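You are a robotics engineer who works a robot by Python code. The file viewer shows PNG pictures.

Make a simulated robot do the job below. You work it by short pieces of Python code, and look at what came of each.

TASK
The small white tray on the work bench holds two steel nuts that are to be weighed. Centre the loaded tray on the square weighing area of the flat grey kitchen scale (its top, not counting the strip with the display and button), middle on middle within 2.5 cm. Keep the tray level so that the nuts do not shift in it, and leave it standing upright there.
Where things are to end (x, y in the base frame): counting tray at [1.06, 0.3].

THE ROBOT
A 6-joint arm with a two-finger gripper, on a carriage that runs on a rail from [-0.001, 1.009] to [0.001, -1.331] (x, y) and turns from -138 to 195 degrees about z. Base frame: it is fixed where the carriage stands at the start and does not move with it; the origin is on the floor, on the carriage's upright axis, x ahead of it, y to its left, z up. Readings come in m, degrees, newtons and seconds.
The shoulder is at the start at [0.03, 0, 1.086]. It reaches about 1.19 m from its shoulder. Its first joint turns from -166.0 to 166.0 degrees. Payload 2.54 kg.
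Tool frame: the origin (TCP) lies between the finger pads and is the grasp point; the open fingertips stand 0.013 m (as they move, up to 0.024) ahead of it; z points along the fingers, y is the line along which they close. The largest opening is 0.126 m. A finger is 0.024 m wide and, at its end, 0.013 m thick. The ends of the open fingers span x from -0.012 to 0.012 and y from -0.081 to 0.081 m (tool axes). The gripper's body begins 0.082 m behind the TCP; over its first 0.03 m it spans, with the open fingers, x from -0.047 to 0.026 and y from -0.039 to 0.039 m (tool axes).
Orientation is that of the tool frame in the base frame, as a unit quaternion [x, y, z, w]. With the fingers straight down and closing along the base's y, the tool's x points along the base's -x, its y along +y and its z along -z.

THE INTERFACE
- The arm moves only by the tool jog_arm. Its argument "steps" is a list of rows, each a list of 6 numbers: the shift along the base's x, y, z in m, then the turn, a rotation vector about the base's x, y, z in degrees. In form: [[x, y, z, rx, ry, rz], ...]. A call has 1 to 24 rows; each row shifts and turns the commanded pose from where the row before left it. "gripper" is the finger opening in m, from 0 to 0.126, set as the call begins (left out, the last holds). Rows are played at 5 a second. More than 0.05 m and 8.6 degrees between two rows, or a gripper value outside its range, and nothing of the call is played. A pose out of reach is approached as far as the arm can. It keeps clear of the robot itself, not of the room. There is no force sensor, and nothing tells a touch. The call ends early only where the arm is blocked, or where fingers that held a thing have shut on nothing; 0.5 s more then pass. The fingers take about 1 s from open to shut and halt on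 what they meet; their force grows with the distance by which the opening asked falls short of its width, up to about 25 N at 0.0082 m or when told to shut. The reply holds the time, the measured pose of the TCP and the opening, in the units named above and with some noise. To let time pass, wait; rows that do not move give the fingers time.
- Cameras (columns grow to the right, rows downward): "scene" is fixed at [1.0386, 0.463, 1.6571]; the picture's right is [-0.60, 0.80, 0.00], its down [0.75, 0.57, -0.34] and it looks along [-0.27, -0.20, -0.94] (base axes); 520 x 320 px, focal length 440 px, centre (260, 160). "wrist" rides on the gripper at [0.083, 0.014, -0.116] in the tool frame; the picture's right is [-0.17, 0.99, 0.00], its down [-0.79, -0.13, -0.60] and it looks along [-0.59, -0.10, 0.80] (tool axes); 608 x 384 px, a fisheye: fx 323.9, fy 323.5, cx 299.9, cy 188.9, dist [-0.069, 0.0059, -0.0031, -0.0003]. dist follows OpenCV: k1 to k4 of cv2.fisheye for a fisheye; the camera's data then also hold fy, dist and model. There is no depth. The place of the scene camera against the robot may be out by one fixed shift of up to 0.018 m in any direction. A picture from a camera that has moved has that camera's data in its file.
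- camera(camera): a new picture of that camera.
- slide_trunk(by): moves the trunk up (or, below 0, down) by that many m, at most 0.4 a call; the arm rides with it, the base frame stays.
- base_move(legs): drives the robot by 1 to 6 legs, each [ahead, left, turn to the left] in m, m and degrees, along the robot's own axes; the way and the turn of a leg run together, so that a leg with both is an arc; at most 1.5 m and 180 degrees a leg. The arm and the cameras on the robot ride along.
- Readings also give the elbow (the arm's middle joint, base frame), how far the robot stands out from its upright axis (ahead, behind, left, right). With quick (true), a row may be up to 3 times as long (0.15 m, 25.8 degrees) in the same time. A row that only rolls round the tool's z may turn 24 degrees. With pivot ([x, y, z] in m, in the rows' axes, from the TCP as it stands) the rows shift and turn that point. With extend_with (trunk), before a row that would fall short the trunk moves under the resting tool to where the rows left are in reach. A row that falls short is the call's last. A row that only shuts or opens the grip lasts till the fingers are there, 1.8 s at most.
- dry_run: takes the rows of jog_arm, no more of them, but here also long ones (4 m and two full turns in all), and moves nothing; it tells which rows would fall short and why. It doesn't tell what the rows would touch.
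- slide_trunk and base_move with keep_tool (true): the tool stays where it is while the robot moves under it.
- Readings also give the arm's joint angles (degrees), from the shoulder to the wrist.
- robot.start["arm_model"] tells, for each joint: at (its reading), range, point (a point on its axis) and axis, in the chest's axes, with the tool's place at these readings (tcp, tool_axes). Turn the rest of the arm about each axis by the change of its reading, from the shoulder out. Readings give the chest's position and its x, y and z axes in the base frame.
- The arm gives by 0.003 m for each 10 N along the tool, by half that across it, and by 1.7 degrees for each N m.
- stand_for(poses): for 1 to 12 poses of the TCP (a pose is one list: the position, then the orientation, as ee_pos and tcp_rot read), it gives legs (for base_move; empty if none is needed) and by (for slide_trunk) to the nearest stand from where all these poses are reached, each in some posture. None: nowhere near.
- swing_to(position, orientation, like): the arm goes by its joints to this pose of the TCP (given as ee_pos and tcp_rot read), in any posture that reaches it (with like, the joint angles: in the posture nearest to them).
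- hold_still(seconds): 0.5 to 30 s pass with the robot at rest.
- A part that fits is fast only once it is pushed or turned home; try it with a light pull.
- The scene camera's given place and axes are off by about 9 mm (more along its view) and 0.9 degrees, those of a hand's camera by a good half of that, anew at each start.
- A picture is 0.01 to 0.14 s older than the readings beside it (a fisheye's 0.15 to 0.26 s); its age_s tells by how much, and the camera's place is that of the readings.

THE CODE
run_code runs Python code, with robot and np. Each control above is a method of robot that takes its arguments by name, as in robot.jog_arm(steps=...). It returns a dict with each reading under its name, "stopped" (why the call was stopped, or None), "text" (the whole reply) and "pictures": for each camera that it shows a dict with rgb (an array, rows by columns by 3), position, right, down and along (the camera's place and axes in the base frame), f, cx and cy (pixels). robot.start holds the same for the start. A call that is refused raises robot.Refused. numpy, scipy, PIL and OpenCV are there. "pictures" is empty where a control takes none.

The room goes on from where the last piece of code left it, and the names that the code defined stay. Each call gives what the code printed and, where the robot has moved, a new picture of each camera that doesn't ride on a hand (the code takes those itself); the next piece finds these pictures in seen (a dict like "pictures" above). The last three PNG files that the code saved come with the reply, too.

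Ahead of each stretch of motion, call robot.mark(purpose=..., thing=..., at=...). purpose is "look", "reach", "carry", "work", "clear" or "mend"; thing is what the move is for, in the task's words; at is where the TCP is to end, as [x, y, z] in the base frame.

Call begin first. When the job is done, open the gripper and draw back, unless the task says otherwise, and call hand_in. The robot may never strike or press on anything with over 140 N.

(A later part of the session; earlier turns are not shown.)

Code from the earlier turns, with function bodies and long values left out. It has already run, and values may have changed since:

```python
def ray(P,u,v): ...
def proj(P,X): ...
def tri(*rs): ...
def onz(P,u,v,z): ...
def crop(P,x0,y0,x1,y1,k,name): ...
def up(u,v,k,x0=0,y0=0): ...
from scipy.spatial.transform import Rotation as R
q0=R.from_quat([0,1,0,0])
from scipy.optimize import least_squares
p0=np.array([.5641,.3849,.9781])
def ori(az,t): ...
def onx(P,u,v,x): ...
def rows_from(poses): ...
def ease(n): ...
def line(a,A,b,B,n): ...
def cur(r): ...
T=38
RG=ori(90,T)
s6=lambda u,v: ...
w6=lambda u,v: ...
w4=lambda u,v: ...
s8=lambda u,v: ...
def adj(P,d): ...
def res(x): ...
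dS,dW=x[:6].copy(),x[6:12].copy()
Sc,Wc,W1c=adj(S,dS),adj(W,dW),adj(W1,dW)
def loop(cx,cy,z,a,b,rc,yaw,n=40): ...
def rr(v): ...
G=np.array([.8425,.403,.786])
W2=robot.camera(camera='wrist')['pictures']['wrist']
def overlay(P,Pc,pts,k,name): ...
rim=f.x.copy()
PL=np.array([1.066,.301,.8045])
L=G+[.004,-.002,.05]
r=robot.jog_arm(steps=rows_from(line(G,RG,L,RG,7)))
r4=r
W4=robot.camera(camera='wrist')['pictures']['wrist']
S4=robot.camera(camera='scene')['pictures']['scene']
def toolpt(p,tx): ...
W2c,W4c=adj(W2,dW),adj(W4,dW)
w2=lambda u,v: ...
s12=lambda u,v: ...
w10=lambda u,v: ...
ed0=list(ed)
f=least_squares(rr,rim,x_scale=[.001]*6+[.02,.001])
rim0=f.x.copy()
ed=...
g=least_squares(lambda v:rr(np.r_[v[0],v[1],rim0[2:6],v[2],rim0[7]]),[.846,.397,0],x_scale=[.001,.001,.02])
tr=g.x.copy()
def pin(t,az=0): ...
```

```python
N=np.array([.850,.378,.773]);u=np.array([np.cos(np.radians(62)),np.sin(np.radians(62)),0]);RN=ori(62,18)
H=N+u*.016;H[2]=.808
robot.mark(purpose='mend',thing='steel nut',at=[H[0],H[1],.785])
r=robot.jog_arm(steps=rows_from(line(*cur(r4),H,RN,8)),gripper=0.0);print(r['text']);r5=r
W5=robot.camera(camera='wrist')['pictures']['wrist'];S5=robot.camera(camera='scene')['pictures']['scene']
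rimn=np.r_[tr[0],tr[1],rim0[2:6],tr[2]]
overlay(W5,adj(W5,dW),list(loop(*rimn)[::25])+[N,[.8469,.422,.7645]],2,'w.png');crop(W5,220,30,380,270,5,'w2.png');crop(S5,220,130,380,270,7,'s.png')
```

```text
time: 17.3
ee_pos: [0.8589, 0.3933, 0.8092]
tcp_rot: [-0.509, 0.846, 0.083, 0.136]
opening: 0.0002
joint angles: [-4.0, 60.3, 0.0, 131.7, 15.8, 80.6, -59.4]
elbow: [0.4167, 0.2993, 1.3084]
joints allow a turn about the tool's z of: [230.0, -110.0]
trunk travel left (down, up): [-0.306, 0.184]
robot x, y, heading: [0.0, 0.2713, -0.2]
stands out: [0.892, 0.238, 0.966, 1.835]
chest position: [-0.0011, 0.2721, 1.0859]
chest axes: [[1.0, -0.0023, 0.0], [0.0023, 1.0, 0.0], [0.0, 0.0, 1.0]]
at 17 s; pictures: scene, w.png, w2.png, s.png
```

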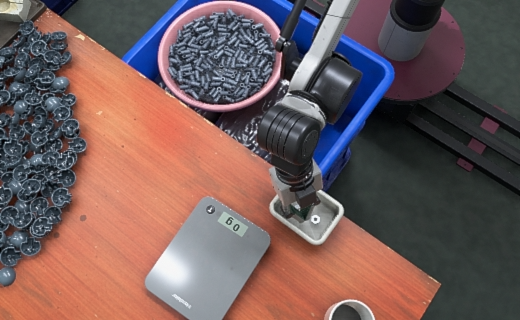

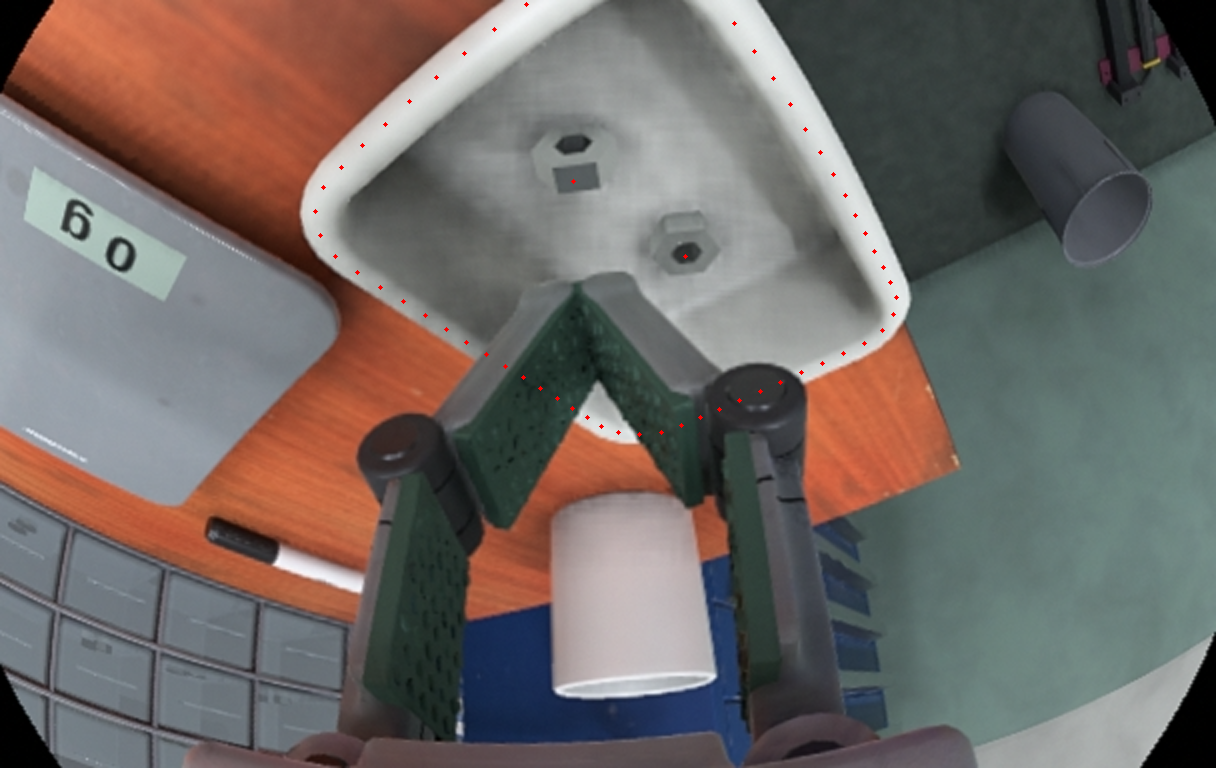

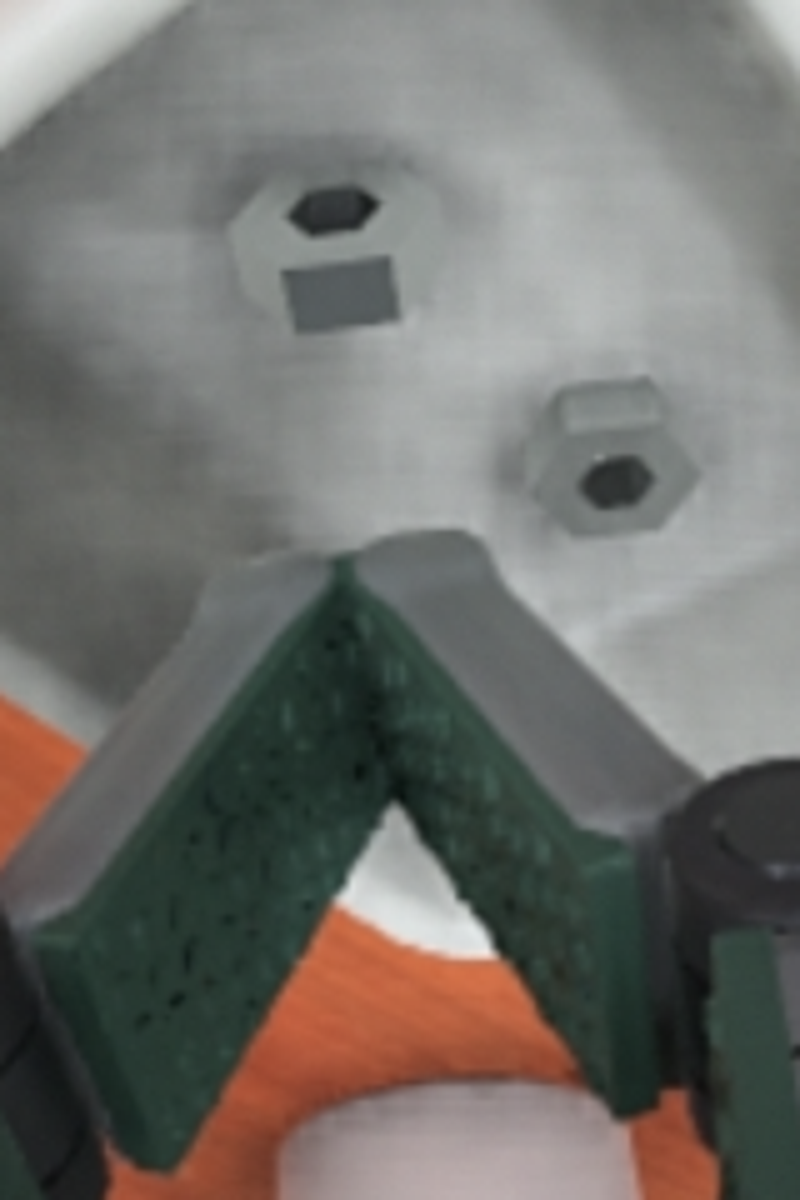

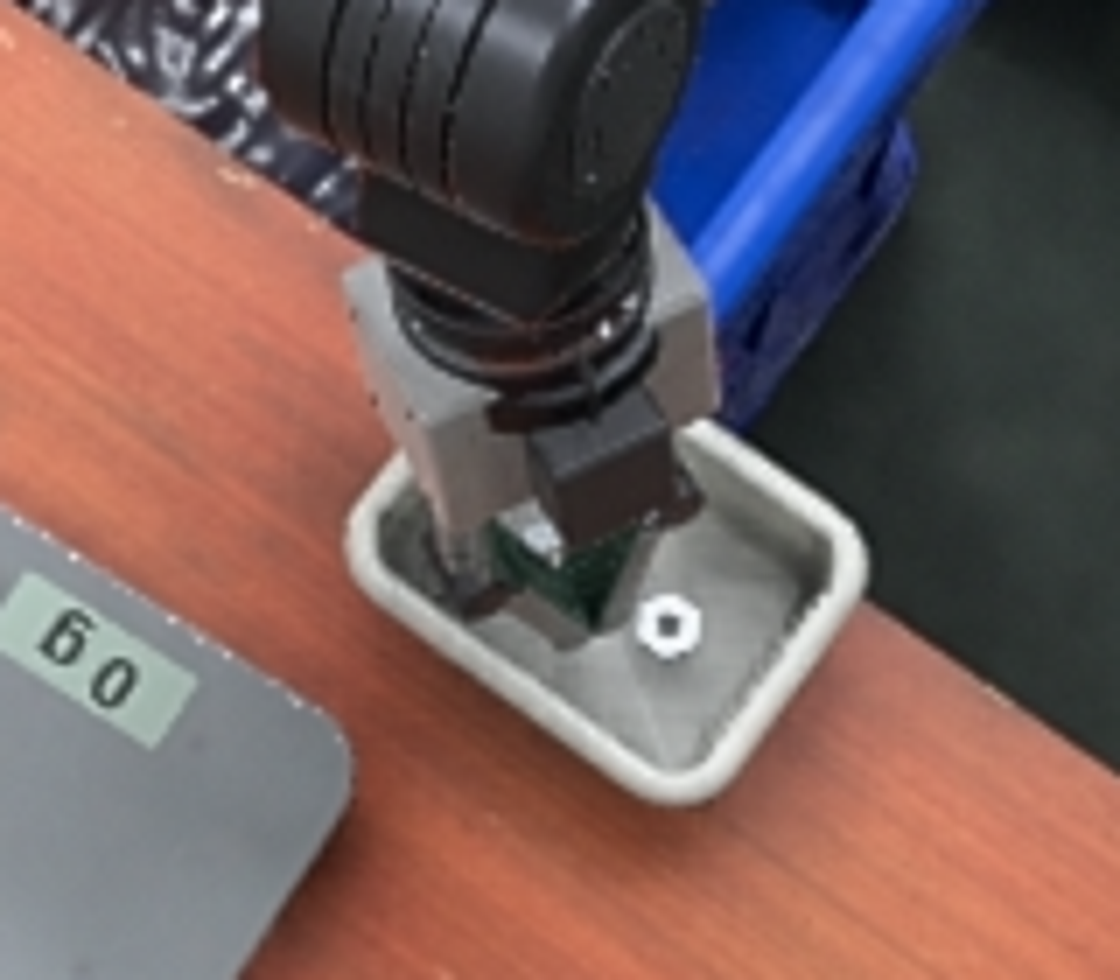

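```python
W5c=adj(W5,dW);w5=lambda a,b:up(a,b,5,220,30)
def toolpx(uv,tx):
    X=onx(Wc,*uv,p0[0]-tx);return q0.inv().apply(X-p0).round(4)
for n,p,tx in [('tip n end',(345,553),.012),('tip n meet',(347,585),.012),('tip f meet',(394,795),-.012),('Lb n',(78,937),.012),('Lb f',(178,1170),-.012),('Rb n',(592,868),.012),('Rb f',(617,1115),-.012)]:
    print(n,toolpx(w5(*p),tx),toolpx(w5(*p),tx*.85))
for a,b in zip([(432,237),(645,264),(588,377),(380,345)],[(281,269),(393,256),(401,320),(294,335)]):
    print(tri(ray(W4c,*w10(*a)),ray(W5c,*w5(*b))),onz(W5c,*w5(*b),.773).round(4))
print(tri(ray(W4c,*w10(511,306)),ray(Sc,*s12(388,447)),ray(W5c,*w5(342,295))))
print(tri(ray(W4c,*w10(722,703)),ray(Sc,*s12(606,591)),ray(W5c,*w5(617,482))))
p5,R5=cur(r5)
for tz in (.007,.012,.018): print(tz,(proj(Sc,p5+R5.apply([-.011,0,tz]))+.5-[220,130])*7,(p5+R5.apply([.011,0,tz])).round(4))
print([robot.camera(camera='wrist')['pictures']['wrist']['position'].tolist() for _ in range(4)],W5['position'])
crop(S5,275,190,325,240,20,'s.png')
```

```text
tip n end [0.012  0.0004 0.0079] [ 0.0102 -0.      0.0114]
tip n meet [0.012  0.0008 0.0024] [0.0102 0.0003 0.0057]
tip f meet [-0.012   0.0002  0.0063] [-0.0102  0.0005  0.0038]
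Lb n [ 0.012  -0.0152 -0.0366] [ 0.0102 -0.0161 -0.0344]
Lb f [-0.012  -0.0155 -0.0353] [-0.0102 -0.0148 -0.0369]
Rb n [ 0.012   0.0165 -0.0366] [ 0.0102  0.0166 -0.0344]
Rb f [-0.012   0.0161 -0.0349] [-0.0102  0.0161 -0.0365]
(array([0.8519, 0.3731, 0.7719]), [0.0006, 0.0006]) [0.8509 0.372  0.773 ]
(array([0.8438, 0.3788, 0.7708]), [0.0003, 0.0003]) [0.8426 0.3772 0.773 ]
(array([0.8474, 0.3845, 0.7718]), [0.0004, 0.0004]) [0.8465 0.3834 0.773 ]
(array([0.8558, 0.3796, 0.7719]), [0.0004, 0.0004]) [0.8548 0.3785 0.773 ]
(array([0.85  , 0.3785, 0.7719]), [0.0005, 0.0009, 0.0007])
(array([0.8466, 0.4221, 0.7639]), [0.0005, 0.0004, 0.0006])
0.007 [596.10776131 607.52637807] [0.855  0.386  0.7991]
0.012 [597.39093506 615.9995983 ] [0.8558 0.3874 0.7943]
0.018 [598.91528446 626.06538099] [0.8566 0.3891 0.7887]
[[0.794, 0.2991, 0.8927], [0.794, 0.2991, 0.8927], [0.794, 0.2991, 0.8927], [0.794, 0.2991, 0.8927]] [0.794  0.2991 0.8927]
at 17 s; pictures: s.png
```

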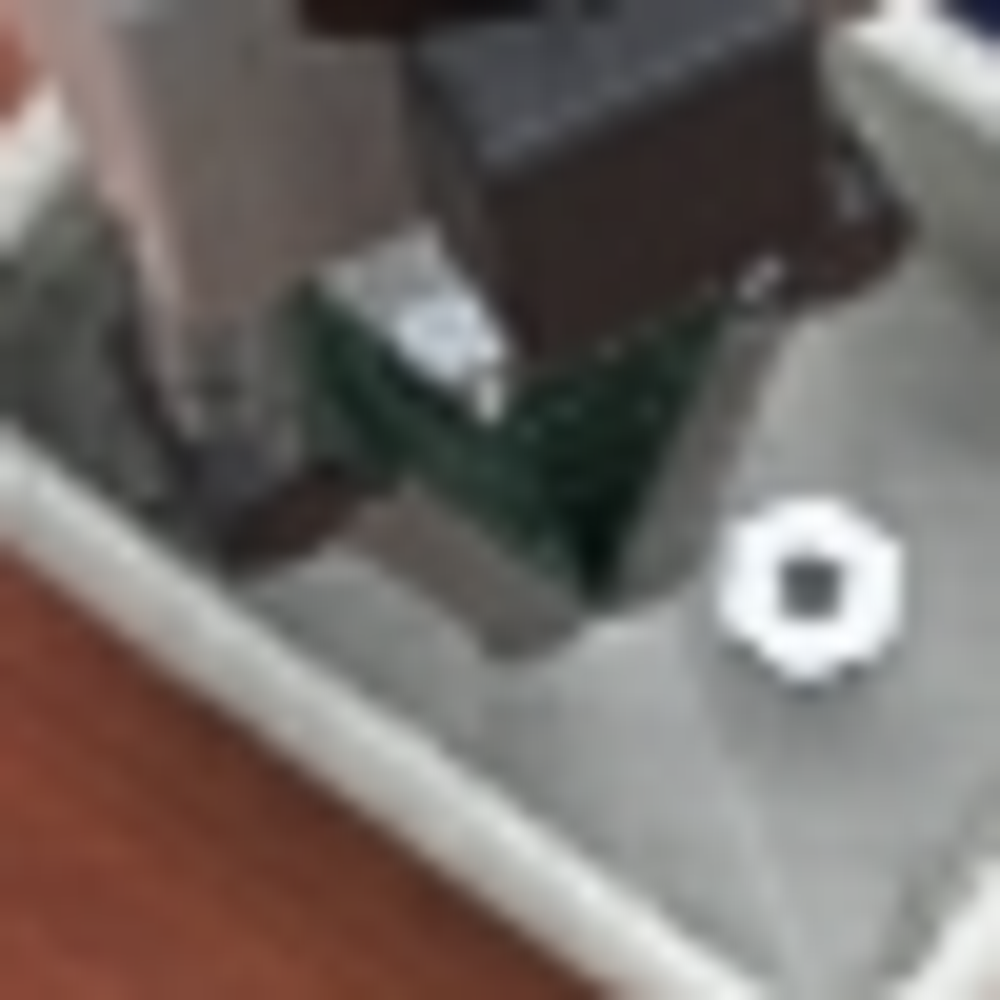

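```python
A=p5+[0,0,-.027];B=A-u*.016+[0,0,.0015]
robot.mark(purpose='mend',thing='steel nut',at=B.tolist())
r=robot.jog_arm(steps=rows_from(line(p5,R5,A,R5,5))+rows_from(line(A,R5,B,R5,8)));print(r['text']);r6=r
W6=robot.camera(camera='wrist')['pictures']['wrist'];S6=robot.camera(camera='scene')['pictures']['scene']
overlay(W6,adj(W6,dW),list(loop(*rimn)[::25])+[[.8472,.3709,.7645],[.8469,.422,.7645]],2,'w.png');crop(S6,220,130,380,270,7,'s.png')
```

```text
time: 20.2
ee_pos: [0.8501, 0.3766, 0.7839]
tcp_rot: [-0.509, 0.846, 0.083, 0.136]
opening: 0.0002
joint angles: [-3.0, 61.8, 0.0, 134.6, 15.9, 80.9, -60.4]
elbow: [0.4234, 0.2918, 1.2974]
joints allow a turn about the tool's z of: [230.0, -110.0]
trunk travel left (down, up): [-0.306, 0.184]
robot x, y, heading: [0.0, 0.2713, -0.2]
stands out: [0.884, 0.238, 0.966, 1.835]
chest position: [-0.0012, 0.2721, 1.086]
chest axes: [[1.0, -0.0023, 0.0], [0.0023, 1.0, 0.0], [0.0, 0.0, 1.0]]
at 20 s; pictures: scene, w.png, s.png
```

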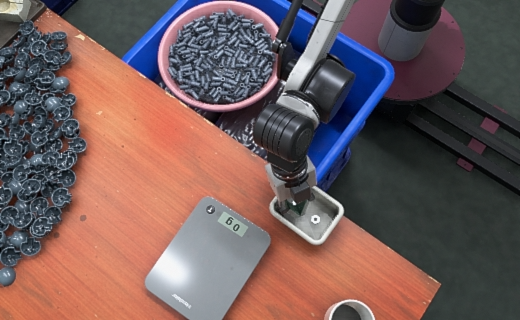

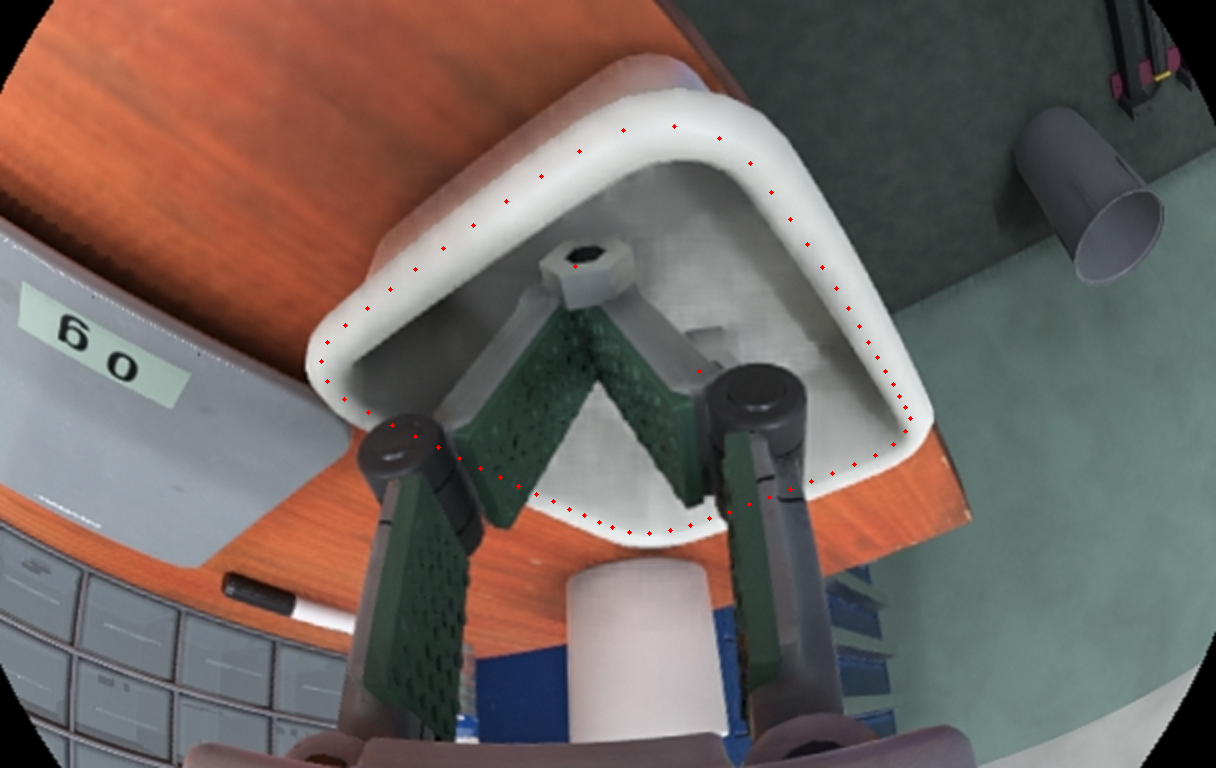

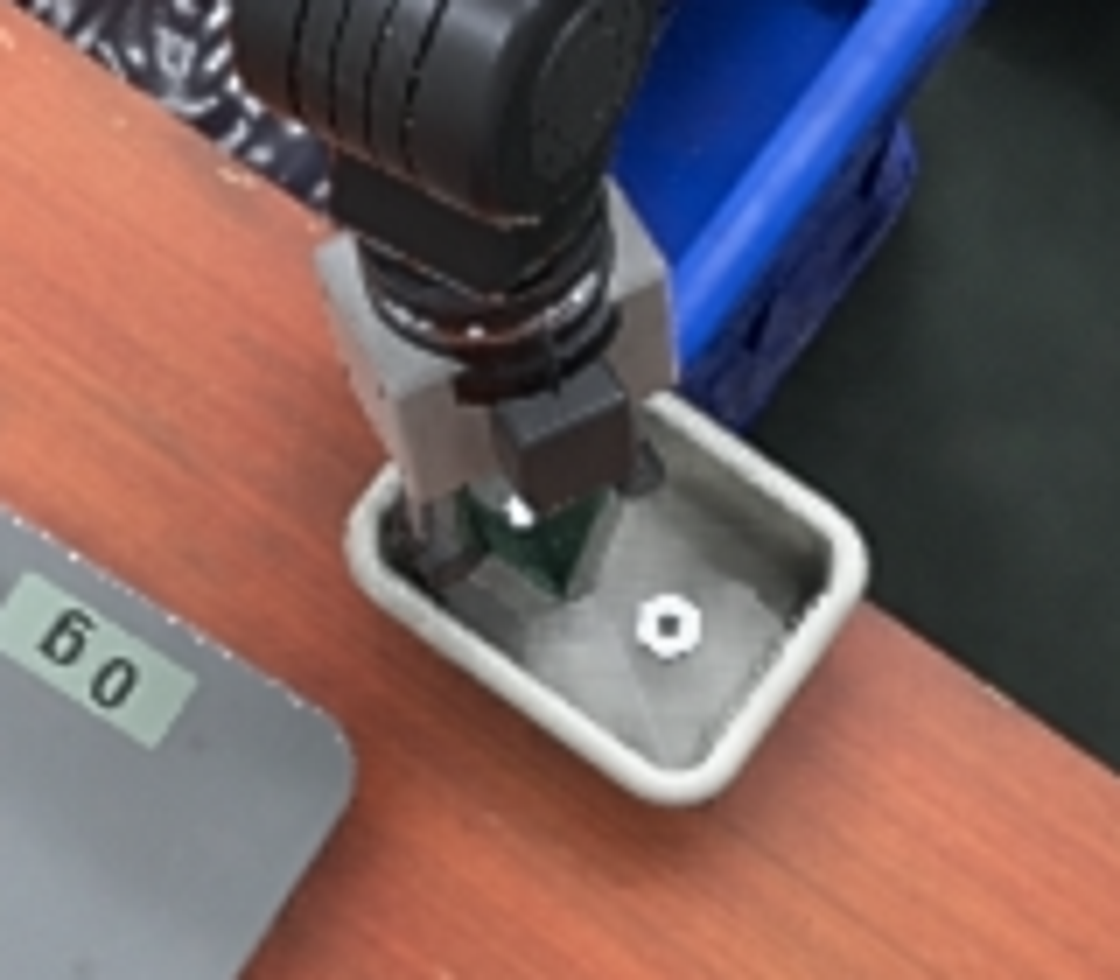

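```python
W6=robot.camera(camera='wrist')['pictures']['wrist'];S6=robot.camera(camera='scene')['pictures']['scene'];W6c=adj(W6,dW)
crop(W6,250,100,340,180,12,'w.png');crop(S6,275,180,325,230,20,'s.png')
```

```text
at 20 s; pictures: w.png, s.png
```

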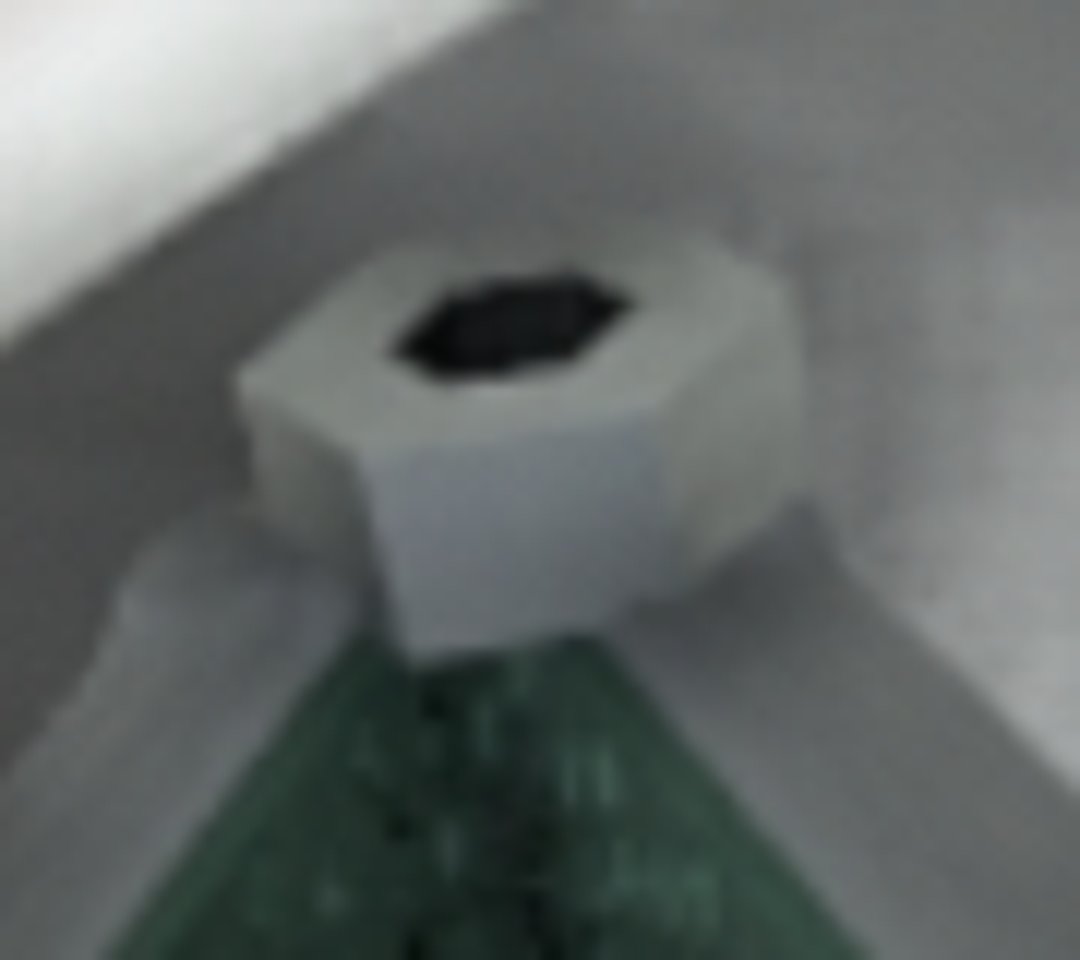

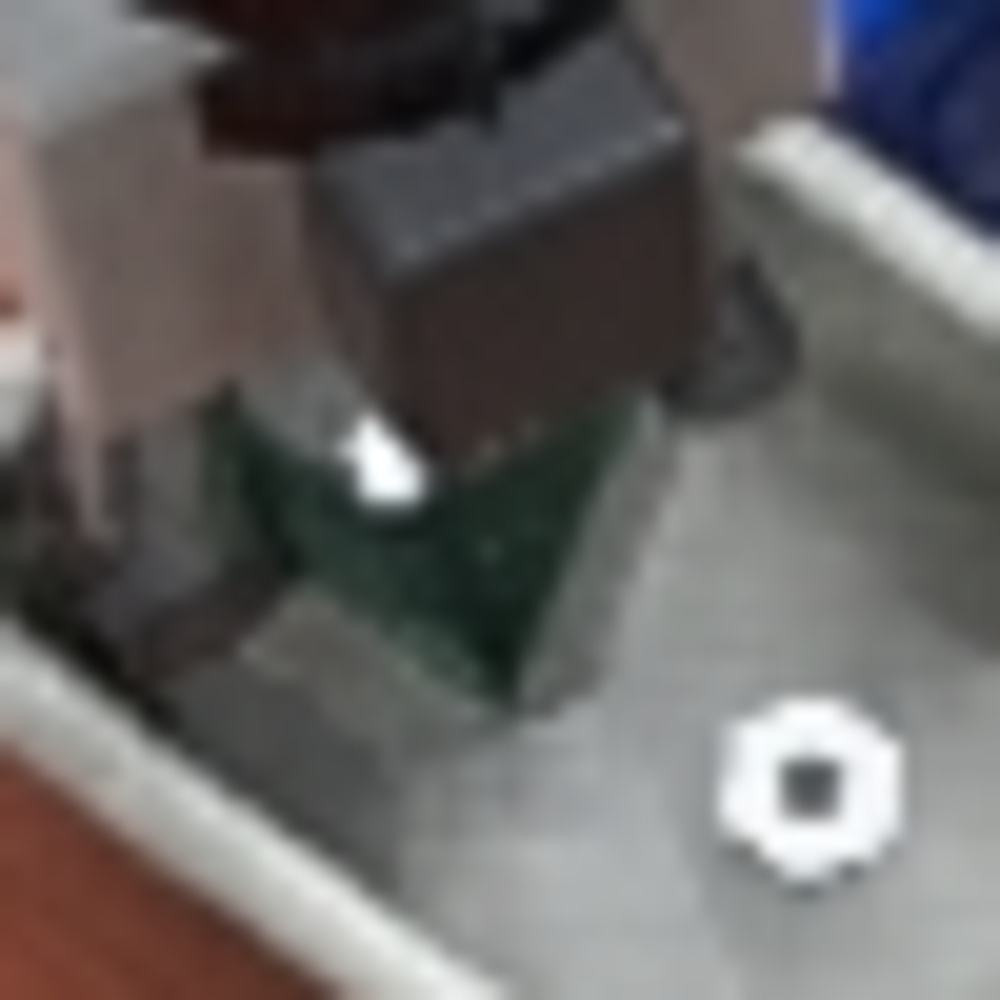

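```python
w12=lambda a,b:up(a,b,12,250,100)
AF=.0165;s_=AF/np.sqrt(3);TH=.008
# nut frame: origin at the middle of the front bottom edge; x along u, y left, z up
mp=np.array([[0,-s_/2,AF],[0,s_/2,AF],[TH,s_/2,AF],[TH,-s_/2,AF],[0,-s_,AF/2],[0,s_,AF/2],[0,0,AF/2]])
def fitnut(C,px,zf=.7556):
    def e(v):
        Q=R.from_euler('z',v[2],degrees=True)*R.from_euler('y',-v[3],degrees=True)
        return np.ravel([proj(C,Q.apply(m)+[v[0],v[1],zf])-p for m,p in zip(mp,px)])
    s=least_squares(e,[.848,.374,62,10],x_scale=[.001,.001,1,1]);return s.x.round(4),np.std(s.fun).round(2)
print(fitnut(W5c,[w5(*p) for p in [(281,269),(393,256),(401,320),(294,335),(229,232),(438,207),(334,210)]]))
print(fitnut(W6c,[w12(*p) for p in [(360,455),(655,405),(680,603),(412,665),(237,372),(788,282),(512,327)]]))
```

```text
(array([ 0.8475,  0.3756, 58.2891,  2.5149]), np.float64(0.63))
(array([ 0.8453,  0.3725, 62.1316, 19.0801]), np.float64(0.49))
at 20 s; pictures: none, as the robot has not moved
```

```python
p6,R6=cur(r6);pv=np.array([.8453,.3725,.7556]);ax=np.array([u[1],-u[0],0])
ps=[(pv+R.from_rotvec(ax*np.radians(14)*s).apply(p6-pv)+[0,0,.001*s],R.from_rotvec(ax*np.radians(14)*s)*R6) for s in ease(6)]
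print(ps[-1][0],ps[-1][1].apply([0,0,1]))
robot.mark(purpose='mend',thing='steel nut',at=ps[-1][0].tolist())
r=robot.jog_arm(steps=rows_from(ps));print(r['text']);r7=r
W7=robot.camera(camera='wrist')['pictures']['wrist'];S7=robot.camera(camera='scene')['pictures']['scene']
overlay(W7,adj(W7,dW),list(loop(*rimn)[::25])+[[.8472,.3709,.7645],[.8469,.422,.7645]],2,'w.png');crop(S7,220,130,380,270,7,'s.png')
```

```text
[0.84680391 0.37040095 0.78548031] [ 0.24901533  0.47334518 -0.84494716]
time: 21.6
ee_pos: [0.847, 0.3727, 0.7849]
tcp_rot: [-0.496, 0.825, 0.14, 0.234]
opening: 0.0002
joint angles: [0.6, 61.3, 0.0, 139.7, 28.7, 76.1, -66.3]
elbow: [0.4247, 0.2687, 1.2989]
joints allow a turn about the tool's z of: [230.0, -100.0]
trunk travel left (down, up): [-0.306, 0.184]
robot x, y, heading: [0.0, 0.2713, -0.2]
stands out: [0.877, 0.238, 0.966, 1.835]
chest position: [-0.0011, 0.2721, 1.0859]
chest axes: [[1.0, -0.0023, 0.0], [0.0023, 1.0, 0.0], [0.0, 0.0, 1.0]]
at 22 s; pictures: scene, w.png, s.png
```

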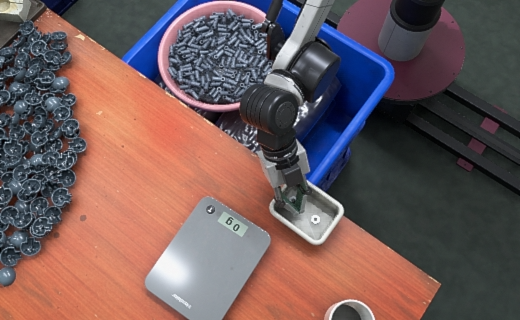

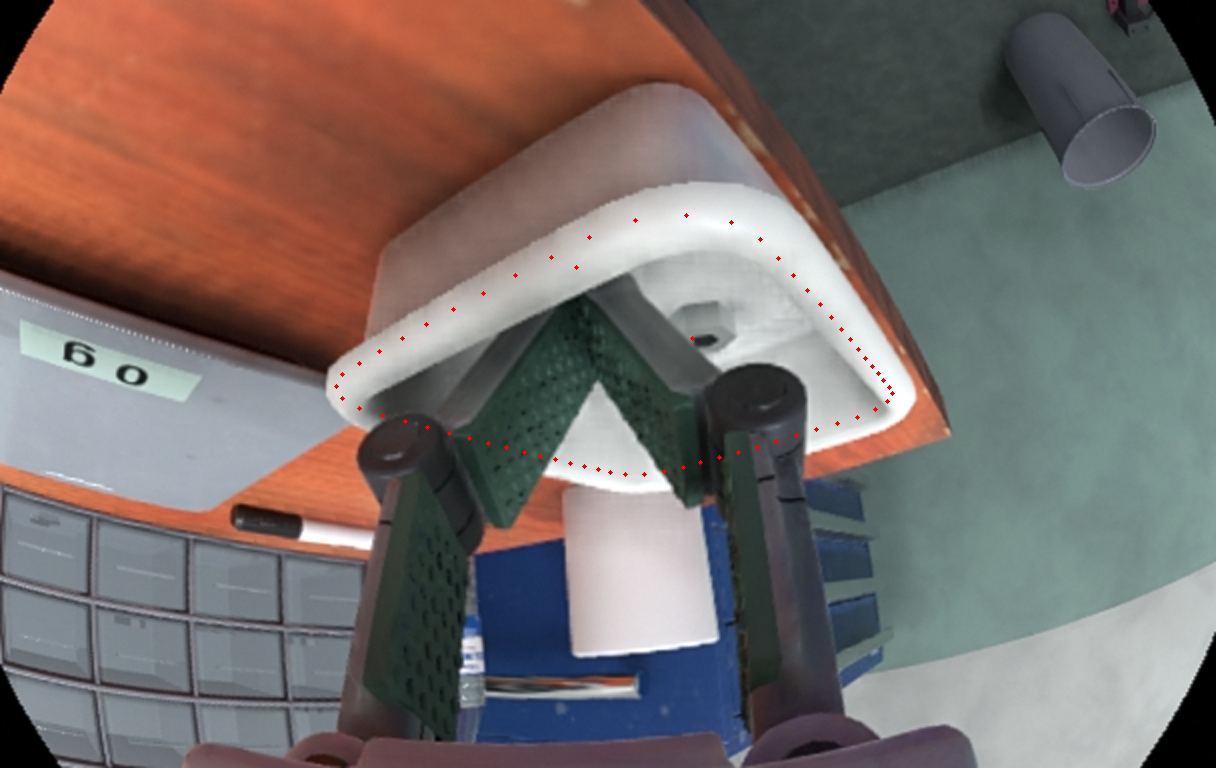

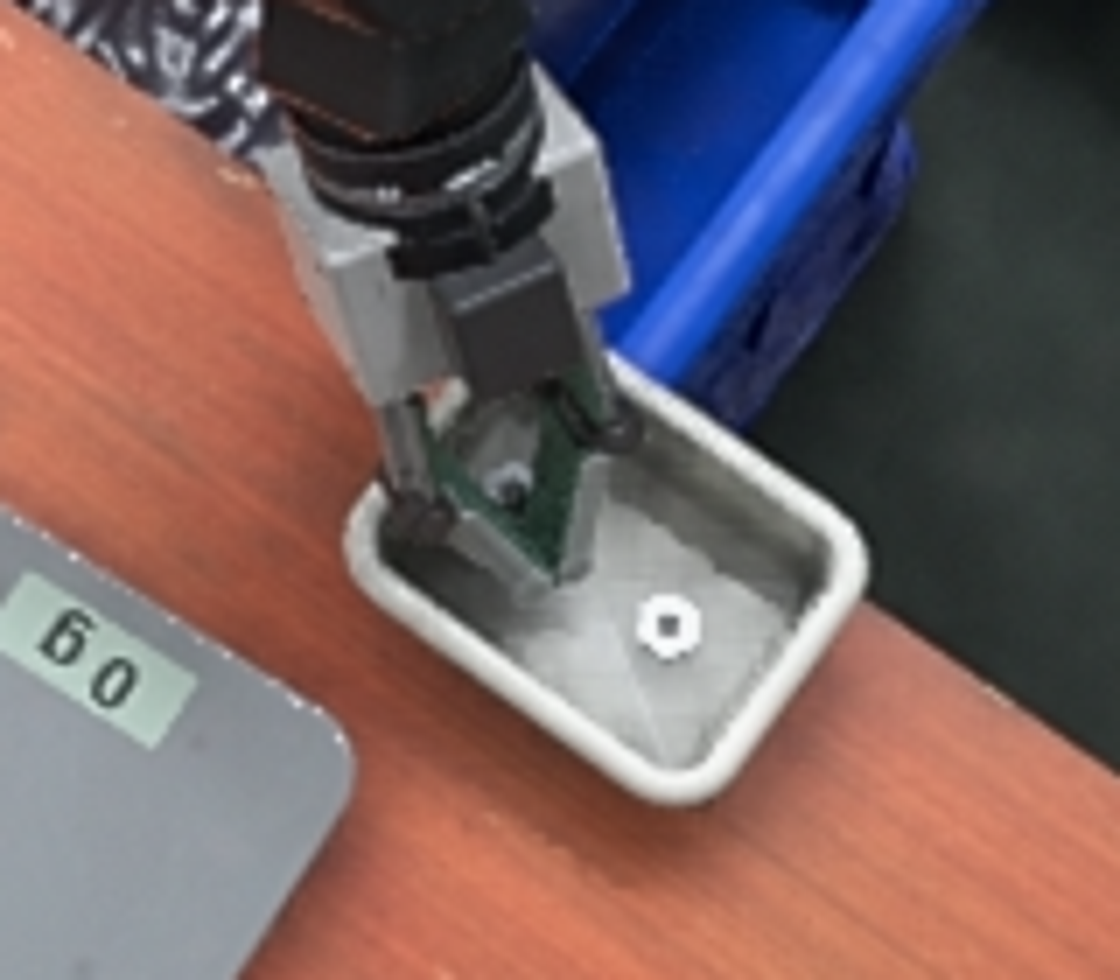

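```python
s7=lambda a,b:up(a,b,7,220,130)
n1=onz(Sc,*s7(511,493),.7645);n2=onz(Sc,*s7(669,626),.7645)
o1=onz(Sc,*s7(545,520),.7645);o2=onz(Sc,*s7(686,621),.7645)
print(n1,n2,'shift in tray',(n1-o1)[:2]-(tr[:2]-rim0[:2]),(n2-o2)[:2]-(tr[:2]-rim0[:2]))
```

```text
[0.84270901 0.36168121 0.7645    ] [0.84737439 0.42236885 0.7645    ] shift in tray [-0.0039236  -0.00925015] [0.00092161 0.00054644]
at 22 s; pictures: none, as the robot has not moved
```

```python
RV=ori(91,0);V=np.array([.8425,.3625,.782])
robot.mark(purpose='mend',thing='steel nut',at=[V[0],V[1],.772])
p7,R7=cur(r7)
ps=line(p7,R7,V,RV,9)
r=robot.jog_arm(steps=rows_from(ps),gripper=0.03);print(r['text']);r8=r
W8=robot.camera(camera='wrist')['pictures']['wrist'];S8=robot.camera(camera='scene')['pictures']['scene']
overlay(W8,adj(W8,dW),list(loop(*rimn)[::25])+[[.8472,.3709,.7645],[.8469,.422,.7645],n1],2,'w.png');crop(W8,220,70,380,230,6,'w2.png');crop(S8,220,130,380,270,7,'s.png')
```

```text
time: 23.8
ee_pos: [0.8419, 0.3618, 0.7821]
tcp_rot: [0.712, -0.702, -0.003, -0.001]
opening: 0.0287
joint angles: [-6.3, 63.8, 0.0, 130.0, 0.3, 90.0, -84.6]
elbow: [0.4284, 0.3152, 1.2874]
joints allow a turn about the tool's z of: [250.0, -80.0]
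trunk travel left (down, up): [-0.306, 0.184]
robot x, y, heading: [0.0, 0.2713, -0.2]
stands out: [0.889, 0.238, 0.966, 1.835]
chest position: [-0.0012, 0.2721, 1.086]
chest axes: [[1.0, -0.0023, 0.0001], [0.0023, 1.0, -0.0001], [-0.0001, 0.0001, 1.0]]
at 24 s; pictures: scene, w.png, w2.png, s.png
```

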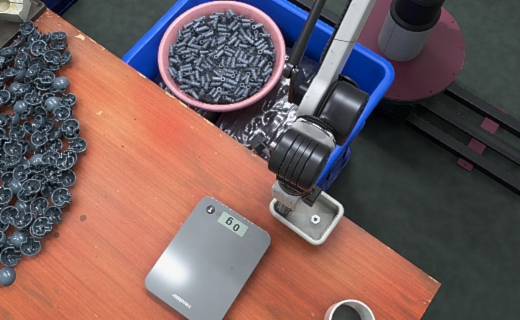

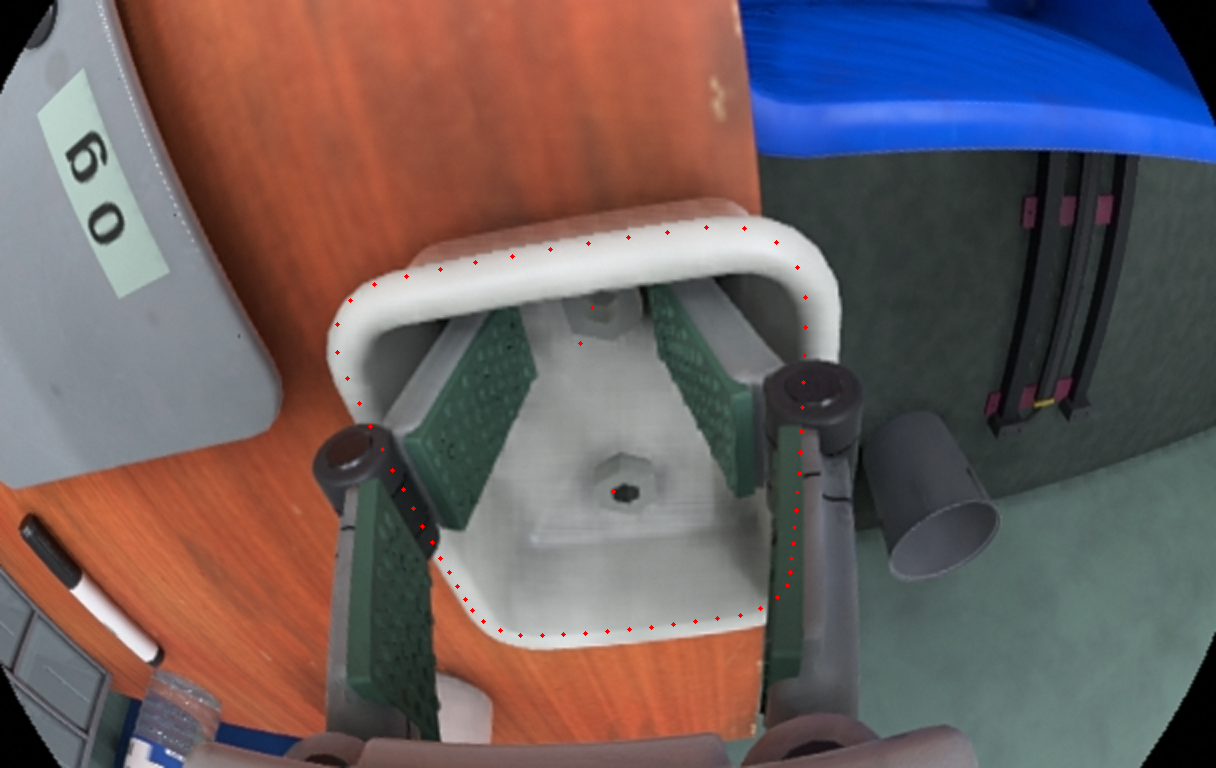

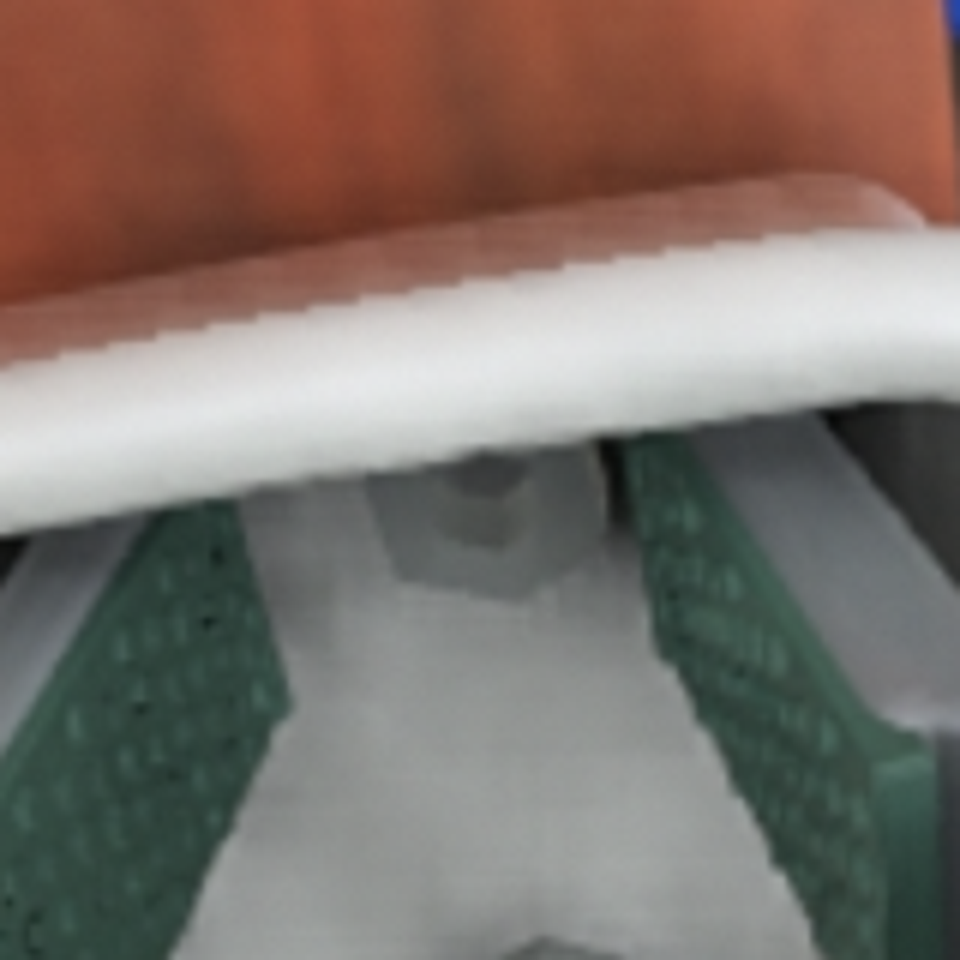

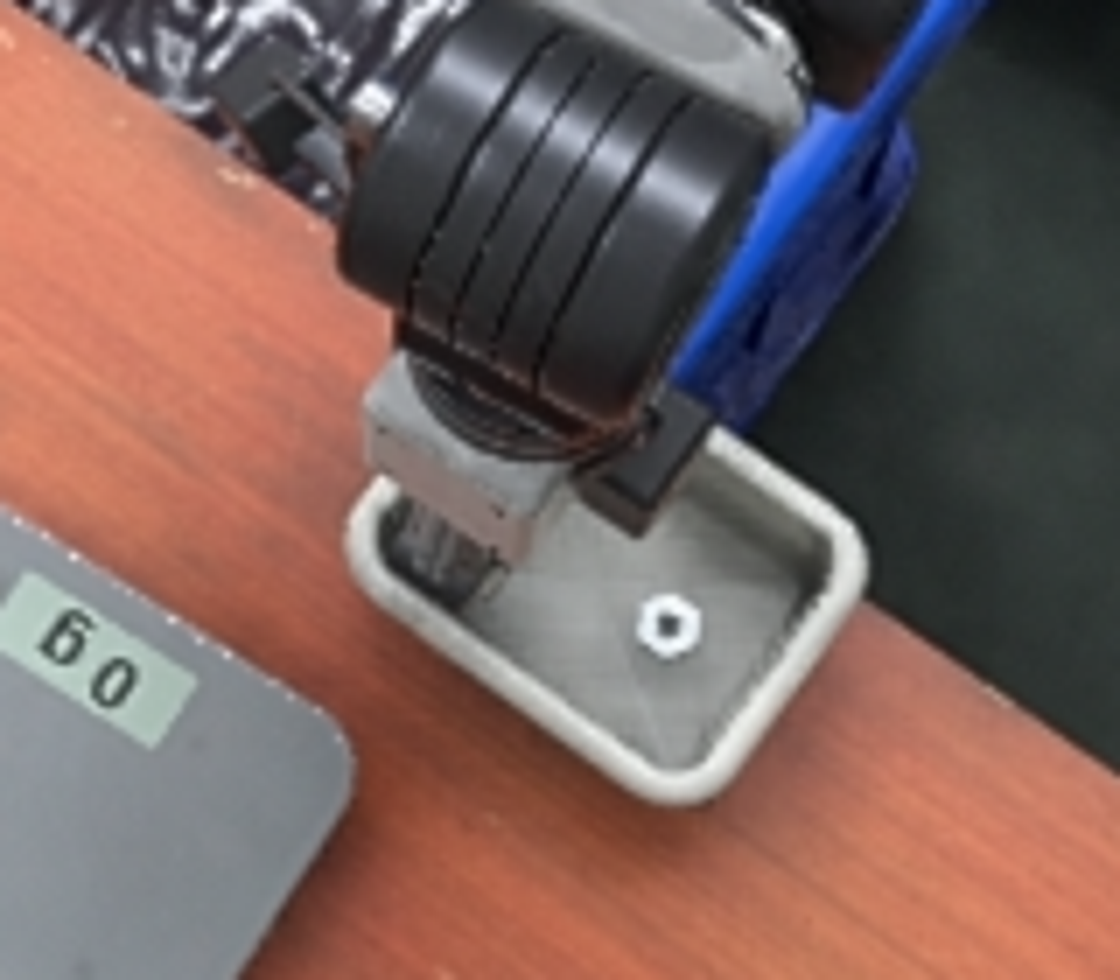

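```python
W8c=adj(W8,dW);print(onz(W8c,*up(485,500,6,220,70),.764),onz(W8c,*w2(626,493),.764),toolpx(up(293,705,6,220,70),-.0115),toolpx(up(657,645,6,220,70),-.0115))
p8,R8=cur(r8);D=p8+[-.0015,0,-.0095]
robot.mark(purpose='mend',thing='steel nut',at=D.tolist())
r=robot.jog_arm(steps=rows_from(line(p8,R8,D,R8,3)));print(r['ee_pos'],r['stopped'])
r=robot.jog_arm(steps=[[0]*6],gripper=.013);print(r['text']);r9=r
W9=robot.camera(camera='wrist')['pictures']['wrist']
overlay(W9,adj(W9,dW),list(loop(*rimn)[::25])+[[.8472,.3709,.7645],[.8469,.422,.7645],n1],2,'w.png')
```

```text
[0.84057755 0.36206416 0.764     ] [0.84358041 0.42417407 0.764     ] [-0.0115 -0.0138  0.0101] [-0.0115  0.0145  0.0111]
[0.8415, 0.3611, 0.7778] None
time: 25.8
ee_pos: [0.8408, 0.3629, 0.7767]
tcp_rot: [0.712, -0.702, -0.001, 0.001]
opening: 0.0158
joint angles: [-6.4, 64.2, 0.0, 130.4, 0.1, 90.2, -84.5]
elbow: [0.4306, 0.3176, 1.2796]
joints allow a turn about the tool's z of: [250.0, -80.0]
trunk travel left (down, up): [-0.306, 0.184]
robot x, y, heading: [0.0, 0.2713, -0.2]
stands out: [0.884, 0.238, 0.966, 1.835]
chest position: [-0.0015, 0.2733, 1.0864]
chest axes: [[1.0, -0.0023, 0.0007], [0.0023, 1.0, 0.0001], [-0.0007, -0.0001, 1.0]]
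at 26 s; pictures: scene, w.png
```

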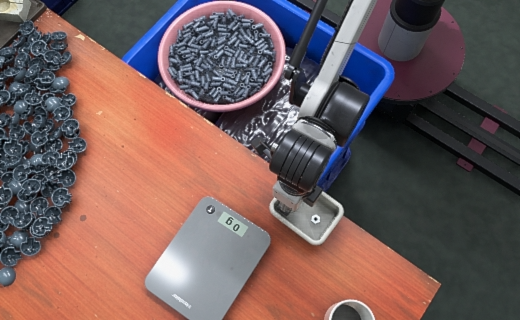

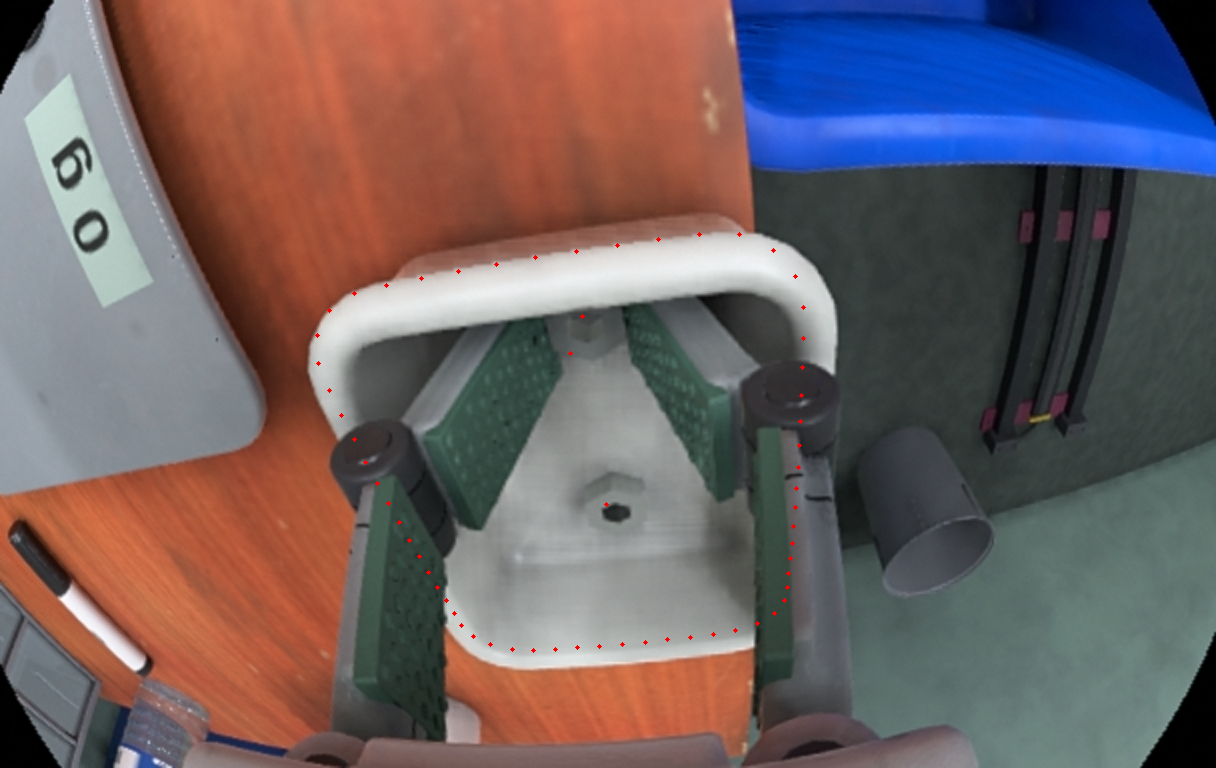

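```python
E=D+[.0042,.0092,.007]
robot.mark(purpose='mend',thing='steel nut',at=E.tolist())
r=robot.jog_arm(steps=[[0,0,.004,0,0,0],[0,0,.004,0,0,0],[.0008,.0018,.001,0,0,0],[.0017,.0037,0,0,0,0],[.0017,.0037,-.0005,0,0,0],[0,0,-.0015,0,0,0]]);print(r['text']);r10=r
W10=robot.camera(camera='wrist')['pictures']['wrist'];S10=robot.camera(camera='scene')['pictures']['scene']
overlay(W10,adj(W10,dW),list(loop(*rimn)[::25])+[[.8472,.3709,.7645],[.8469,.422,.7645]],2,'w.png');crop(S10,220,130,380,270,7,'s.png')
```

```text
time: 27.2
ee_pos: [0.845, 0.3721, 0.7797]
tcp_rot: [0.712, -0.702, -0.003, 0.001]
opening: 0.0158
joint angles: [-6.9, 64.5, 0.0, 129.5, 0.2, 90.2, -84.0]
elbow: [0.429, 0.3233, 1.2777]
joints allow a turn about the tool's z of: [250.0, -80.0]
trunk travel left (down, up): [-0.306, 0.184]
robot x, y, heading: [0.0, 0.2713, -0.2]
stands out: [0.889, 0.238, 0.966, 1.835]
chest position: [-0.0008, 0.2734, 1.0863]
chest axes: [[1.0, -0.0023, 0.0], [0.0023, 1.0, 0.0], [0.0, 0.0, 1.0]]
at 27 s; pictures: scene, w.png, s.png
```

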